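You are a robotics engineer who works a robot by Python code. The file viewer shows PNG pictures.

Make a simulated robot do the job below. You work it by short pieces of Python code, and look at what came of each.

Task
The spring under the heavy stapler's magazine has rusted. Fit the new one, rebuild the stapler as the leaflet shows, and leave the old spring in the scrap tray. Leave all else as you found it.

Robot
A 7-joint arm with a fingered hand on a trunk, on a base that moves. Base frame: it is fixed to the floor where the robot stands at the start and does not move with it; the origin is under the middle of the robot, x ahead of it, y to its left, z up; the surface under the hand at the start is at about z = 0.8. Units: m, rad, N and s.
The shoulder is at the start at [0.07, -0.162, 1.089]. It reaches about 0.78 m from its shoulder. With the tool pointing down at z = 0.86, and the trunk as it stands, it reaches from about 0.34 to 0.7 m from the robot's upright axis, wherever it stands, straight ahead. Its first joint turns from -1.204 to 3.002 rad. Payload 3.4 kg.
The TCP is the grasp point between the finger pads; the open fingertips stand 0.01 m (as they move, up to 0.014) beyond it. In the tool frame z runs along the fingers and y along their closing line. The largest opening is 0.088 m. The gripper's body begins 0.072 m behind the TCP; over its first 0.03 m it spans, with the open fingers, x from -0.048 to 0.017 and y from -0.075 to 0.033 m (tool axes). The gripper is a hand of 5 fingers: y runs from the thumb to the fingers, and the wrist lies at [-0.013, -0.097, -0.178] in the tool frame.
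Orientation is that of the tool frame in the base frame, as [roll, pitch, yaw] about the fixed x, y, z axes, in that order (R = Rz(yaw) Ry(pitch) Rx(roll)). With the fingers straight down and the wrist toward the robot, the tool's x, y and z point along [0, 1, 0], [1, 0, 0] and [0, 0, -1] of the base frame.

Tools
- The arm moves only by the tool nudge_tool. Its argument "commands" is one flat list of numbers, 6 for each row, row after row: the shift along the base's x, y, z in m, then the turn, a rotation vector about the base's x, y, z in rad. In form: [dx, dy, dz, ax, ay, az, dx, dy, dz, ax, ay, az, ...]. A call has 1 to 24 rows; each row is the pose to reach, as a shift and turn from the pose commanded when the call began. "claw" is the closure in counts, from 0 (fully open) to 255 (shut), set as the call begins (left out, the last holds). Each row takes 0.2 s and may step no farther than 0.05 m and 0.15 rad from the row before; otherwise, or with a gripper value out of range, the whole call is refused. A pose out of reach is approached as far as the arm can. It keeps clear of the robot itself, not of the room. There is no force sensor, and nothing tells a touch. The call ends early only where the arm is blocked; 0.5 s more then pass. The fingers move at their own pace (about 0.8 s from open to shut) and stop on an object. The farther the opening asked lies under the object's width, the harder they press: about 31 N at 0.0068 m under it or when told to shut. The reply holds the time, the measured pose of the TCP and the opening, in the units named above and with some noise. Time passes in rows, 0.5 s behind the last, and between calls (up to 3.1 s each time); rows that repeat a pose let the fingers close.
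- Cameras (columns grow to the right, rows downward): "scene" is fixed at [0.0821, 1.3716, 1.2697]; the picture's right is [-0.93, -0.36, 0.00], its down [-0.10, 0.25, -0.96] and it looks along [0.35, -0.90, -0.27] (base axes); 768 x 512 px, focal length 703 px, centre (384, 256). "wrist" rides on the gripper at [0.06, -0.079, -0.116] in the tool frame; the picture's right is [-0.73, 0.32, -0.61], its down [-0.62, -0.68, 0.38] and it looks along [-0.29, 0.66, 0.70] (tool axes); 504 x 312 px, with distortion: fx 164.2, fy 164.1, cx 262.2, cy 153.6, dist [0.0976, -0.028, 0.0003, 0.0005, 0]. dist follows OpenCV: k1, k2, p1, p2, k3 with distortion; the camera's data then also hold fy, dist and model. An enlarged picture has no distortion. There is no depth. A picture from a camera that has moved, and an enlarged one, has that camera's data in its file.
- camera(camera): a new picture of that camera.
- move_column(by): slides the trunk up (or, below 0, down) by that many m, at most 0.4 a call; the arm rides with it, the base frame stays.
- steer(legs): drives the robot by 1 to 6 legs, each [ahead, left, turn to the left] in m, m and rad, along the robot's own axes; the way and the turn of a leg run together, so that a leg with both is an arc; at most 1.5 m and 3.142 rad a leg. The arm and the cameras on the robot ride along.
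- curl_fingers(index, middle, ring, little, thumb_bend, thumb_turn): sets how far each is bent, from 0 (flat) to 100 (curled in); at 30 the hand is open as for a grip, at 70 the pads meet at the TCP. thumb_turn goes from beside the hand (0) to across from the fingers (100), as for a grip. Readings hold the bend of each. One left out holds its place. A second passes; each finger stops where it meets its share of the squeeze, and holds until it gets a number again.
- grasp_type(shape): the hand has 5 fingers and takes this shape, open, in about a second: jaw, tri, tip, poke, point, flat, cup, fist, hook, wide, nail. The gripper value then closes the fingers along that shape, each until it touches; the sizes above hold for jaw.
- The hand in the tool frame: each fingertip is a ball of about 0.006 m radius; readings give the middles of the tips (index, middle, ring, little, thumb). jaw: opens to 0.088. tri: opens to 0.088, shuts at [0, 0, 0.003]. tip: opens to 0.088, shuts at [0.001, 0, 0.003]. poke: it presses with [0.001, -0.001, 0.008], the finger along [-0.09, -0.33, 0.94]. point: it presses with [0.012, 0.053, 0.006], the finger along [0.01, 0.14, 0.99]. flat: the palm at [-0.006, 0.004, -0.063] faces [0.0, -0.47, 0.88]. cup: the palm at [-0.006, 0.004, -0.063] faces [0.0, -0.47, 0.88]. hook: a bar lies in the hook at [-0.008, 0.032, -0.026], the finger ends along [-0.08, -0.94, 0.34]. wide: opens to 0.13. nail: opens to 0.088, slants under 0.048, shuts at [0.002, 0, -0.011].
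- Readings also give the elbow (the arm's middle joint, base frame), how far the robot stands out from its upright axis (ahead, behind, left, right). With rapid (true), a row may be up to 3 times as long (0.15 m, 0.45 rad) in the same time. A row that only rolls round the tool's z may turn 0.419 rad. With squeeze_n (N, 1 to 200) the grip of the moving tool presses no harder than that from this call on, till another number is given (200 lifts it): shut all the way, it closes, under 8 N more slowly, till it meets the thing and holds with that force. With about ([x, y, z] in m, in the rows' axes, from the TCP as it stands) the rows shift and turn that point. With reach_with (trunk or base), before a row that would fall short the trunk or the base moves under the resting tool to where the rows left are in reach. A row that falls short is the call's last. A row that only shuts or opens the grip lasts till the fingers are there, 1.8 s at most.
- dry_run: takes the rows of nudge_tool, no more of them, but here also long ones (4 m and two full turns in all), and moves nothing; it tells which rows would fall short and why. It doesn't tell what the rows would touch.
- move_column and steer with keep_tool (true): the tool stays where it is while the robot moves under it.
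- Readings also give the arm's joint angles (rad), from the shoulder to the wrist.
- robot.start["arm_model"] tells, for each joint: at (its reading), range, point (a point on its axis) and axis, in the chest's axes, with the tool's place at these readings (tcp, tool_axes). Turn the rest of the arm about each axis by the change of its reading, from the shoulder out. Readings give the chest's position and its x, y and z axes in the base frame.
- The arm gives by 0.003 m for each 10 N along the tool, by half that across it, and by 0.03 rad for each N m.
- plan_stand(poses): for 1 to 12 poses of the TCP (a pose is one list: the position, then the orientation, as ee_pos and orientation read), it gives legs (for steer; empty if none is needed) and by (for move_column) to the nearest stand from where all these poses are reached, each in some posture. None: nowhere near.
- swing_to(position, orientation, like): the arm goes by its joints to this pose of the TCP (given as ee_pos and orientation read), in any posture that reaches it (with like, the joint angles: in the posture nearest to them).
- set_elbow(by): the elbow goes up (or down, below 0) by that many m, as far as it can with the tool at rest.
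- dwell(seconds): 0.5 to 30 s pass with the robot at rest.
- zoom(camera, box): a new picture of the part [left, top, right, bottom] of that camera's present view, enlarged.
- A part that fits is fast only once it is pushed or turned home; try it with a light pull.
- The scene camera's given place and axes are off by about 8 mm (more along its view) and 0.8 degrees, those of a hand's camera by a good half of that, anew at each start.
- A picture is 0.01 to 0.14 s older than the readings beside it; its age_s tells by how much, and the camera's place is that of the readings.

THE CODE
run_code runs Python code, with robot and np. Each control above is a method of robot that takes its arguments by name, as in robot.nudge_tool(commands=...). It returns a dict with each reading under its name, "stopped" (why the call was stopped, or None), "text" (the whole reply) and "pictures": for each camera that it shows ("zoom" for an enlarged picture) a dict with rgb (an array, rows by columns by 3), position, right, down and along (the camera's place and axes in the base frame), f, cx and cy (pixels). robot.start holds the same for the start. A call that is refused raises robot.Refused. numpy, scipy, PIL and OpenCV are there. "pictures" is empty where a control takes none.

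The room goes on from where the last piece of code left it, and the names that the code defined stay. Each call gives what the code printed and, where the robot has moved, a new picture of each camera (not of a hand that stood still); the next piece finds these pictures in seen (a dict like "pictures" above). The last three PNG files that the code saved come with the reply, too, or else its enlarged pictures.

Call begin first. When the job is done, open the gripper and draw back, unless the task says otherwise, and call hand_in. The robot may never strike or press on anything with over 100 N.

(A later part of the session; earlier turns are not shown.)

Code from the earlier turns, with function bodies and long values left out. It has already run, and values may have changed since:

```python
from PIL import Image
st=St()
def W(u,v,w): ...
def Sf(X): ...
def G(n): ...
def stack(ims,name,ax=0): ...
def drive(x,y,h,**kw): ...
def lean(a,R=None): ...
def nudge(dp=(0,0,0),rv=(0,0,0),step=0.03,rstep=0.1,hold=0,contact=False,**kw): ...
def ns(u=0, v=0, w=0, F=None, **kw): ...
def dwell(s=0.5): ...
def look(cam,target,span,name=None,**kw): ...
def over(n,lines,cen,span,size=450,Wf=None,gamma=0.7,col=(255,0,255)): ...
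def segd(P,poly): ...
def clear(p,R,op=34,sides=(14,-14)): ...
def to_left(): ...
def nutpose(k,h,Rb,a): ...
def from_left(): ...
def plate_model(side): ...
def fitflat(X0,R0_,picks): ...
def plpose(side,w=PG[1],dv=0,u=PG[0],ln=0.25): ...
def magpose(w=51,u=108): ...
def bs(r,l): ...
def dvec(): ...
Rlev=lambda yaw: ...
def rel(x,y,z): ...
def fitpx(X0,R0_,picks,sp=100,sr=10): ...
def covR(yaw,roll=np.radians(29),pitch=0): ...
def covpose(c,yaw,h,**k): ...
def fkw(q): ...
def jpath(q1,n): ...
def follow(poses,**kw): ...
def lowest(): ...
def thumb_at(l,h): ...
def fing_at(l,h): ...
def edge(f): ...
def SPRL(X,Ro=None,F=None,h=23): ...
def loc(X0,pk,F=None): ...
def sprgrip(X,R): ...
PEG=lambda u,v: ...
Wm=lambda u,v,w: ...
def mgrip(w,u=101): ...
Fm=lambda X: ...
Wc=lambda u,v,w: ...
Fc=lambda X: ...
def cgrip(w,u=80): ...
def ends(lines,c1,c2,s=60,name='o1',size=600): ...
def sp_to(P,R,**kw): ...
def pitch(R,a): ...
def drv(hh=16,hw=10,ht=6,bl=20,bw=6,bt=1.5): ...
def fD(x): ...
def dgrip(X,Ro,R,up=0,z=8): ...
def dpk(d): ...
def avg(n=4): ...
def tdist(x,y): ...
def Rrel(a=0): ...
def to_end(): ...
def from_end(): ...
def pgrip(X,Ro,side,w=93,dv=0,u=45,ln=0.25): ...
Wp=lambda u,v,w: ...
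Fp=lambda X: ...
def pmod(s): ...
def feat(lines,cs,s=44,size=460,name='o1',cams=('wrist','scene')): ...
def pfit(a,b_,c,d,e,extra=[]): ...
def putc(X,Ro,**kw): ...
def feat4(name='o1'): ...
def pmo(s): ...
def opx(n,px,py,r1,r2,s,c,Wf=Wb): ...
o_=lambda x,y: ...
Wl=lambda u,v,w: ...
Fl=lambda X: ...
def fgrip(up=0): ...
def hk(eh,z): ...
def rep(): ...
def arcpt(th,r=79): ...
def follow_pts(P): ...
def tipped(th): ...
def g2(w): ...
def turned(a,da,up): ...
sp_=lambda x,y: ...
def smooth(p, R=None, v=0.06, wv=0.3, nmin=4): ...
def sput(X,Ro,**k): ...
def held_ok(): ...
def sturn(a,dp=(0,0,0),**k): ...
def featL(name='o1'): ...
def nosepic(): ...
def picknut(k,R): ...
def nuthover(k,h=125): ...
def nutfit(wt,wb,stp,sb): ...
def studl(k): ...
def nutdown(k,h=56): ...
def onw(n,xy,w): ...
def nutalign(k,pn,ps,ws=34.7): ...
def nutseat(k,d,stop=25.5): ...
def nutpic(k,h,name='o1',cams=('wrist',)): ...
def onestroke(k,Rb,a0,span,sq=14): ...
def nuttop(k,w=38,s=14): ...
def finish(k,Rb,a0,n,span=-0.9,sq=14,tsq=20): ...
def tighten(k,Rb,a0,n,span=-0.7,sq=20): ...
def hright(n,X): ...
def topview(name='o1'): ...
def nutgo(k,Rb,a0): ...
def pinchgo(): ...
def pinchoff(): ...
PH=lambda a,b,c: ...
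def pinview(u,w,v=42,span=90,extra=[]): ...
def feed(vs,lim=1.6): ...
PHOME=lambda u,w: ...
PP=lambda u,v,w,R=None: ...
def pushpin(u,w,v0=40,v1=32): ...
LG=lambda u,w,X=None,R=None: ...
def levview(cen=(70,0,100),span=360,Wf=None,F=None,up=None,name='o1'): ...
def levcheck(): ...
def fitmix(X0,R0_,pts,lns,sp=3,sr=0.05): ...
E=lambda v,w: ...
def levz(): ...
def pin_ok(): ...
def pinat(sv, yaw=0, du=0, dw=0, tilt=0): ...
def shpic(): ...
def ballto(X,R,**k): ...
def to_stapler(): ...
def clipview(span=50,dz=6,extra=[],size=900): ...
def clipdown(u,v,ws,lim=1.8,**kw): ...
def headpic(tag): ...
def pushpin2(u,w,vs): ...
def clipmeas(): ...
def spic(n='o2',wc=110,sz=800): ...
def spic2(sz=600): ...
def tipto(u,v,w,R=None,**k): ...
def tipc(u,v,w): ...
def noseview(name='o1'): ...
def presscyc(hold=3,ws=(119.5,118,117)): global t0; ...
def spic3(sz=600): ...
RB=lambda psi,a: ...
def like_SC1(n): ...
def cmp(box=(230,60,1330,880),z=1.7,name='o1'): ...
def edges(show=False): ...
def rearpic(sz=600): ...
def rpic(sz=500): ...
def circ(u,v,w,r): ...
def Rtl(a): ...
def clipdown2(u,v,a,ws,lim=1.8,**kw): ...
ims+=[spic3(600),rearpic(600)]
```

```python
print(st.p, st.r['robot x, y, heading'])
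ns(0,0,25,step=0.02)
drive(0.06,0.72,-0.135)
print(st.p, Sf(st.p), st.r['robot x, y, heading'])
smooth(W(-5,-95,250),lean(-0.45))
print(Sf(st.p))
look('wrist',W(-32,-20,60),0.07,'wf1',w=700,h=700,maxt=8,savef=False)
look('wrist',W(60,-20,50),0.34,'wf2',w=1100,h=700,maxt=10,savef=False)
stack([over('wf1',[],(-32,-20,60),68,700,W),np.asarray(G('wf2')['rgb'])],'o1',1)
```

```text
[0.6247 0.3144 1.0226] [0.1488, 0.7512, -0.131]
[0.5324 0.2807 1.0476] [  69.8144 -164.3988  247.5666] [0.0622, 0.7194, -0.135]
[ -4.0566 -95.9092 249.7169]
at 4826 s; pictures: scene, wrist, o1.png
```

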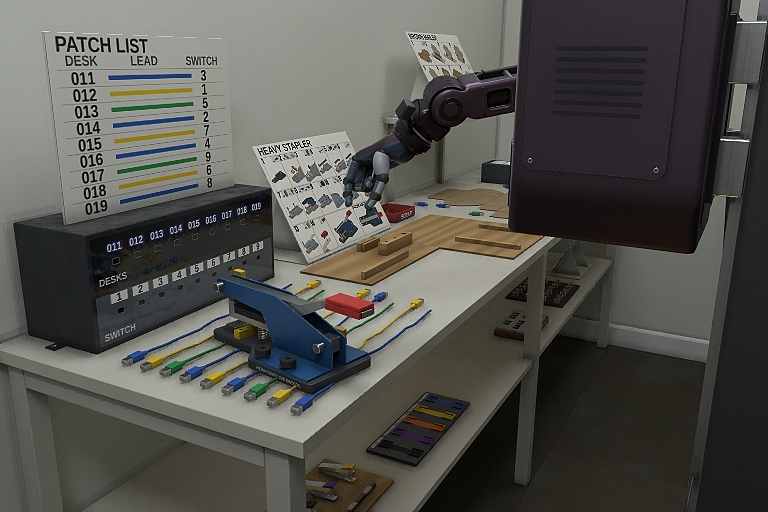

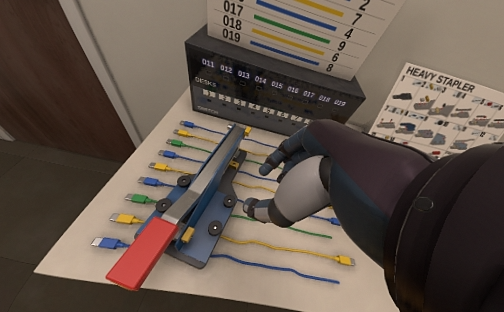

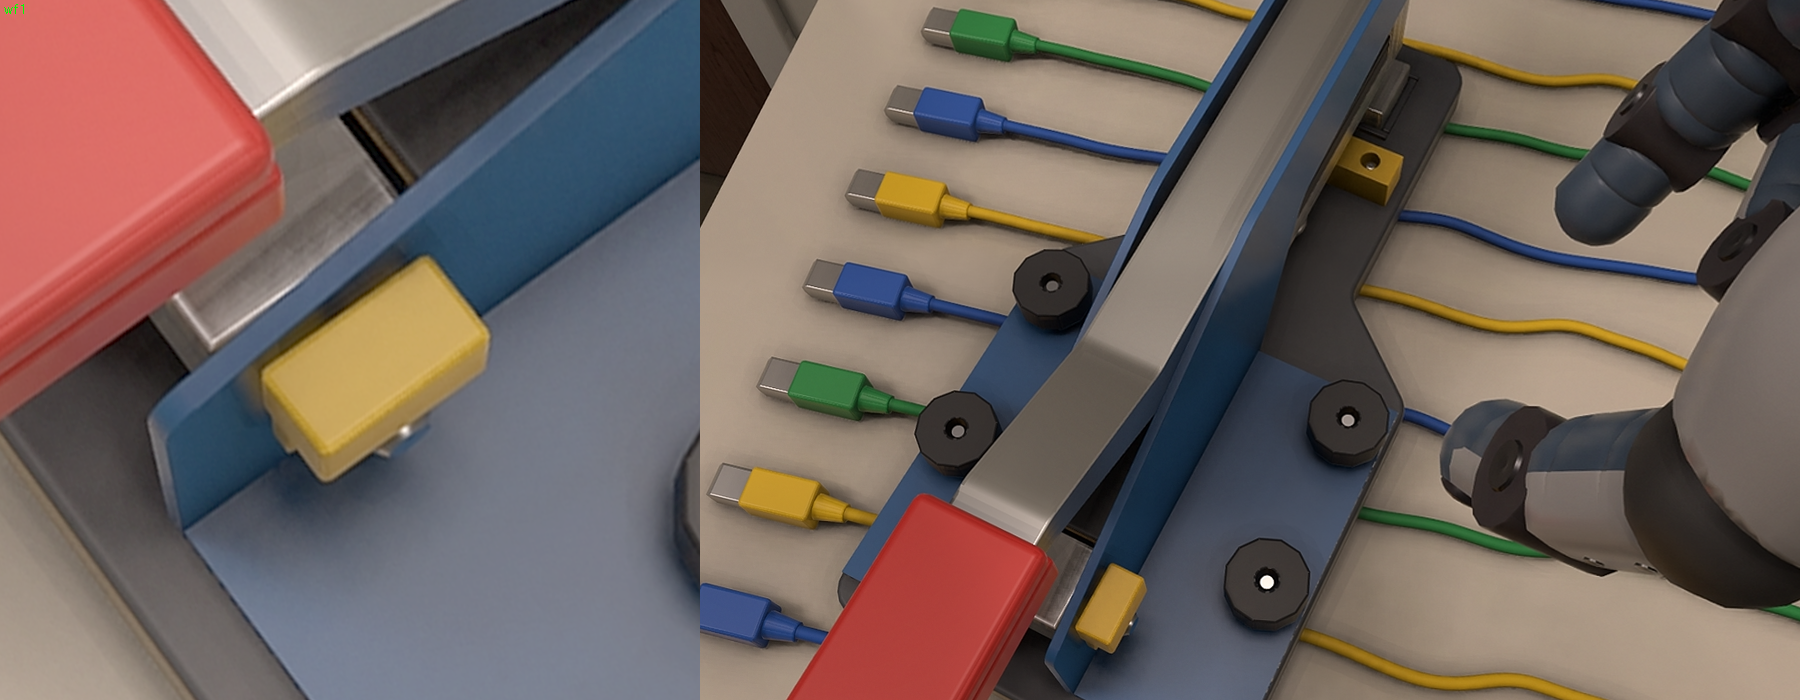

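```python
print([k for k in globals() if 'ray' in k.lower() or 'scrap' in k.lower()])
z=robot.zoom(camera='scene',box=[290,170,560,300])['pictures']['zoom']['rgb']
z2=robot.zoom(camera='scene',box=[365,185,440,235])['pictures']['zoom']['rgb']
stack([np.asarray(z),np.asarray(z2)],'o1',1)
V=seen['scene']; 
def ray(V,x,y): return np.array(V['along'])+(x-V['cx'])/V['f']*np.array(V['right'])+(y-V['cy'])/V['f']*np.array(V['down'])
d=ray(V,398,212); P0=np.array(V['position']); print(P0+d*(0.82-P0[2])/d[2])
```

```text
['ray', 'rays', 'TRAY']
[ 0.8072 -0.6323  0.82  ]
at 4826 s; pictures: o1.png
```

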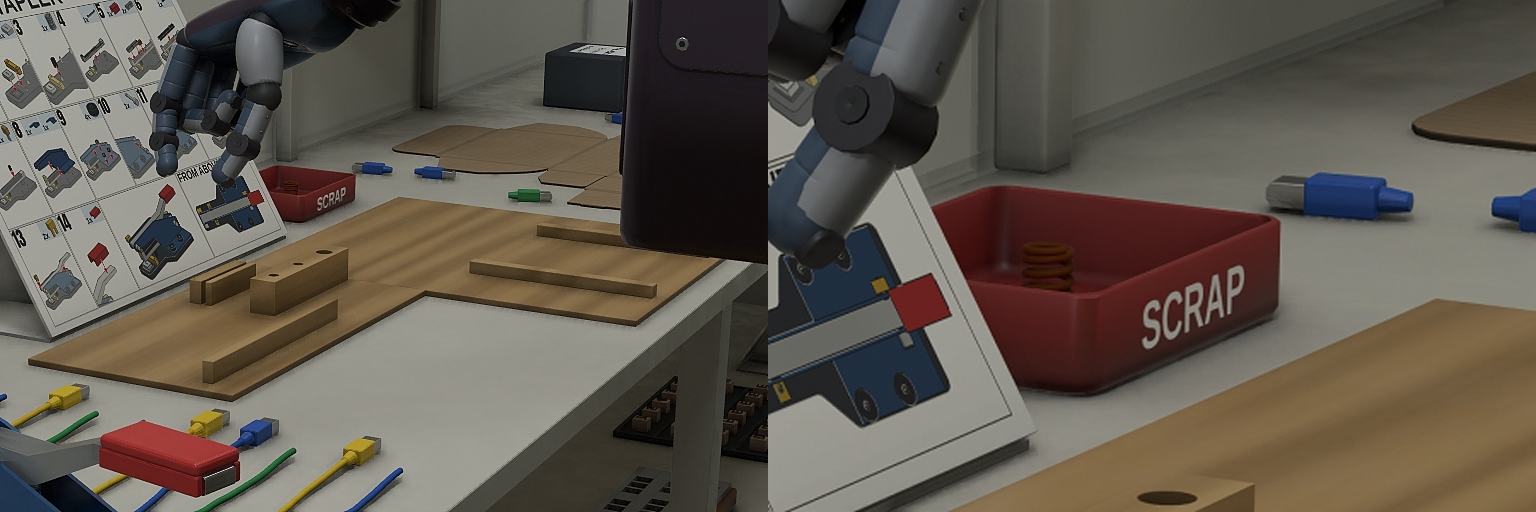

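```python
ns(0,0,40,step=0.02)
nudge(claw=0,hold=4)
drive(-0.05,0.55,-0.1)
print(st.p,st.w,st.r['robot x, y, heading'])
dwell(15)
a=np.asarray(robot.camera(camera='scene')['pictures']['scene']['rgb']); b=np.asarray(robot.start['pictures']['scene']['rgb'])
Image.fromarray(np.hstack([b,a])).save('o1.png')
try:
    edges(); stack([spic3(600),rearpic(600)],'o2',1)
except Exception as e: print('helper',repr(e))
```

```text
[0.3855 0.218  1.0901] 0.0785 [-0.0555, 0.5532, -0.105]
shift toward +v (mm): {'Lnose': 1.25, 'Rnose': 0.44, 'head': 1.41, 'baseF': 0.24, 'Lrear': -0.2, 'Rrear': -1.05, 'baseR': 0.07, 'gauge': 0.09}
at 4862 s; pictures: scene, wrist, o1.png, o2.png
```

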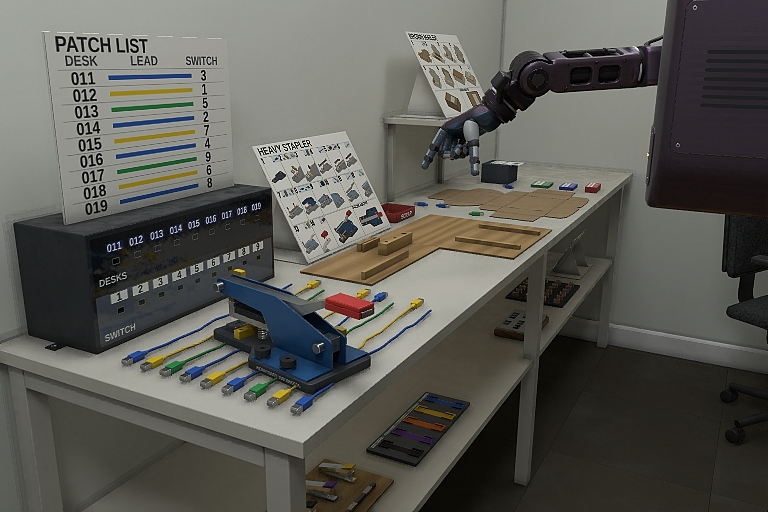

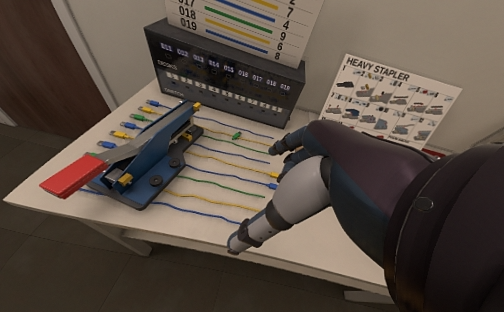

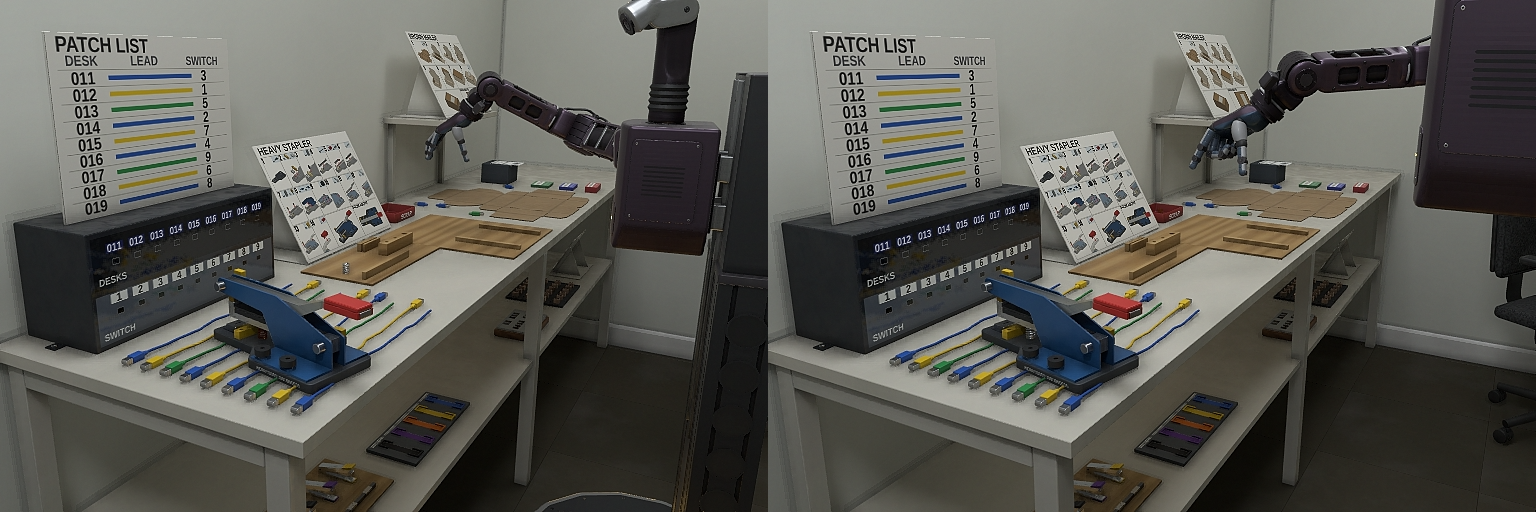

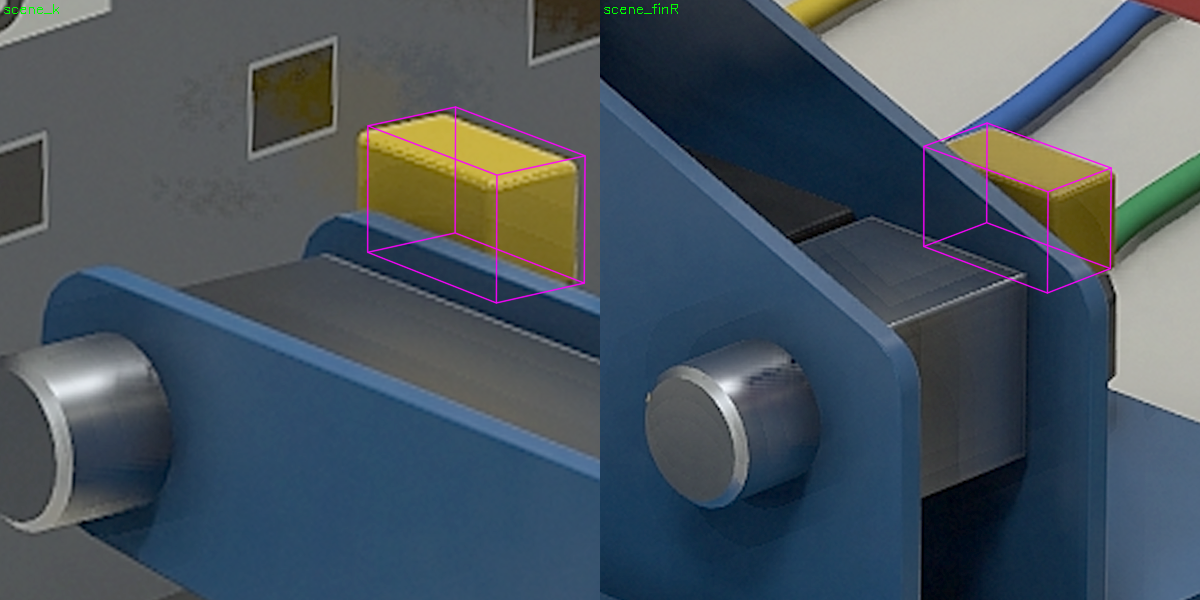

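Request:
hand_in()

```text
Handed in.
```

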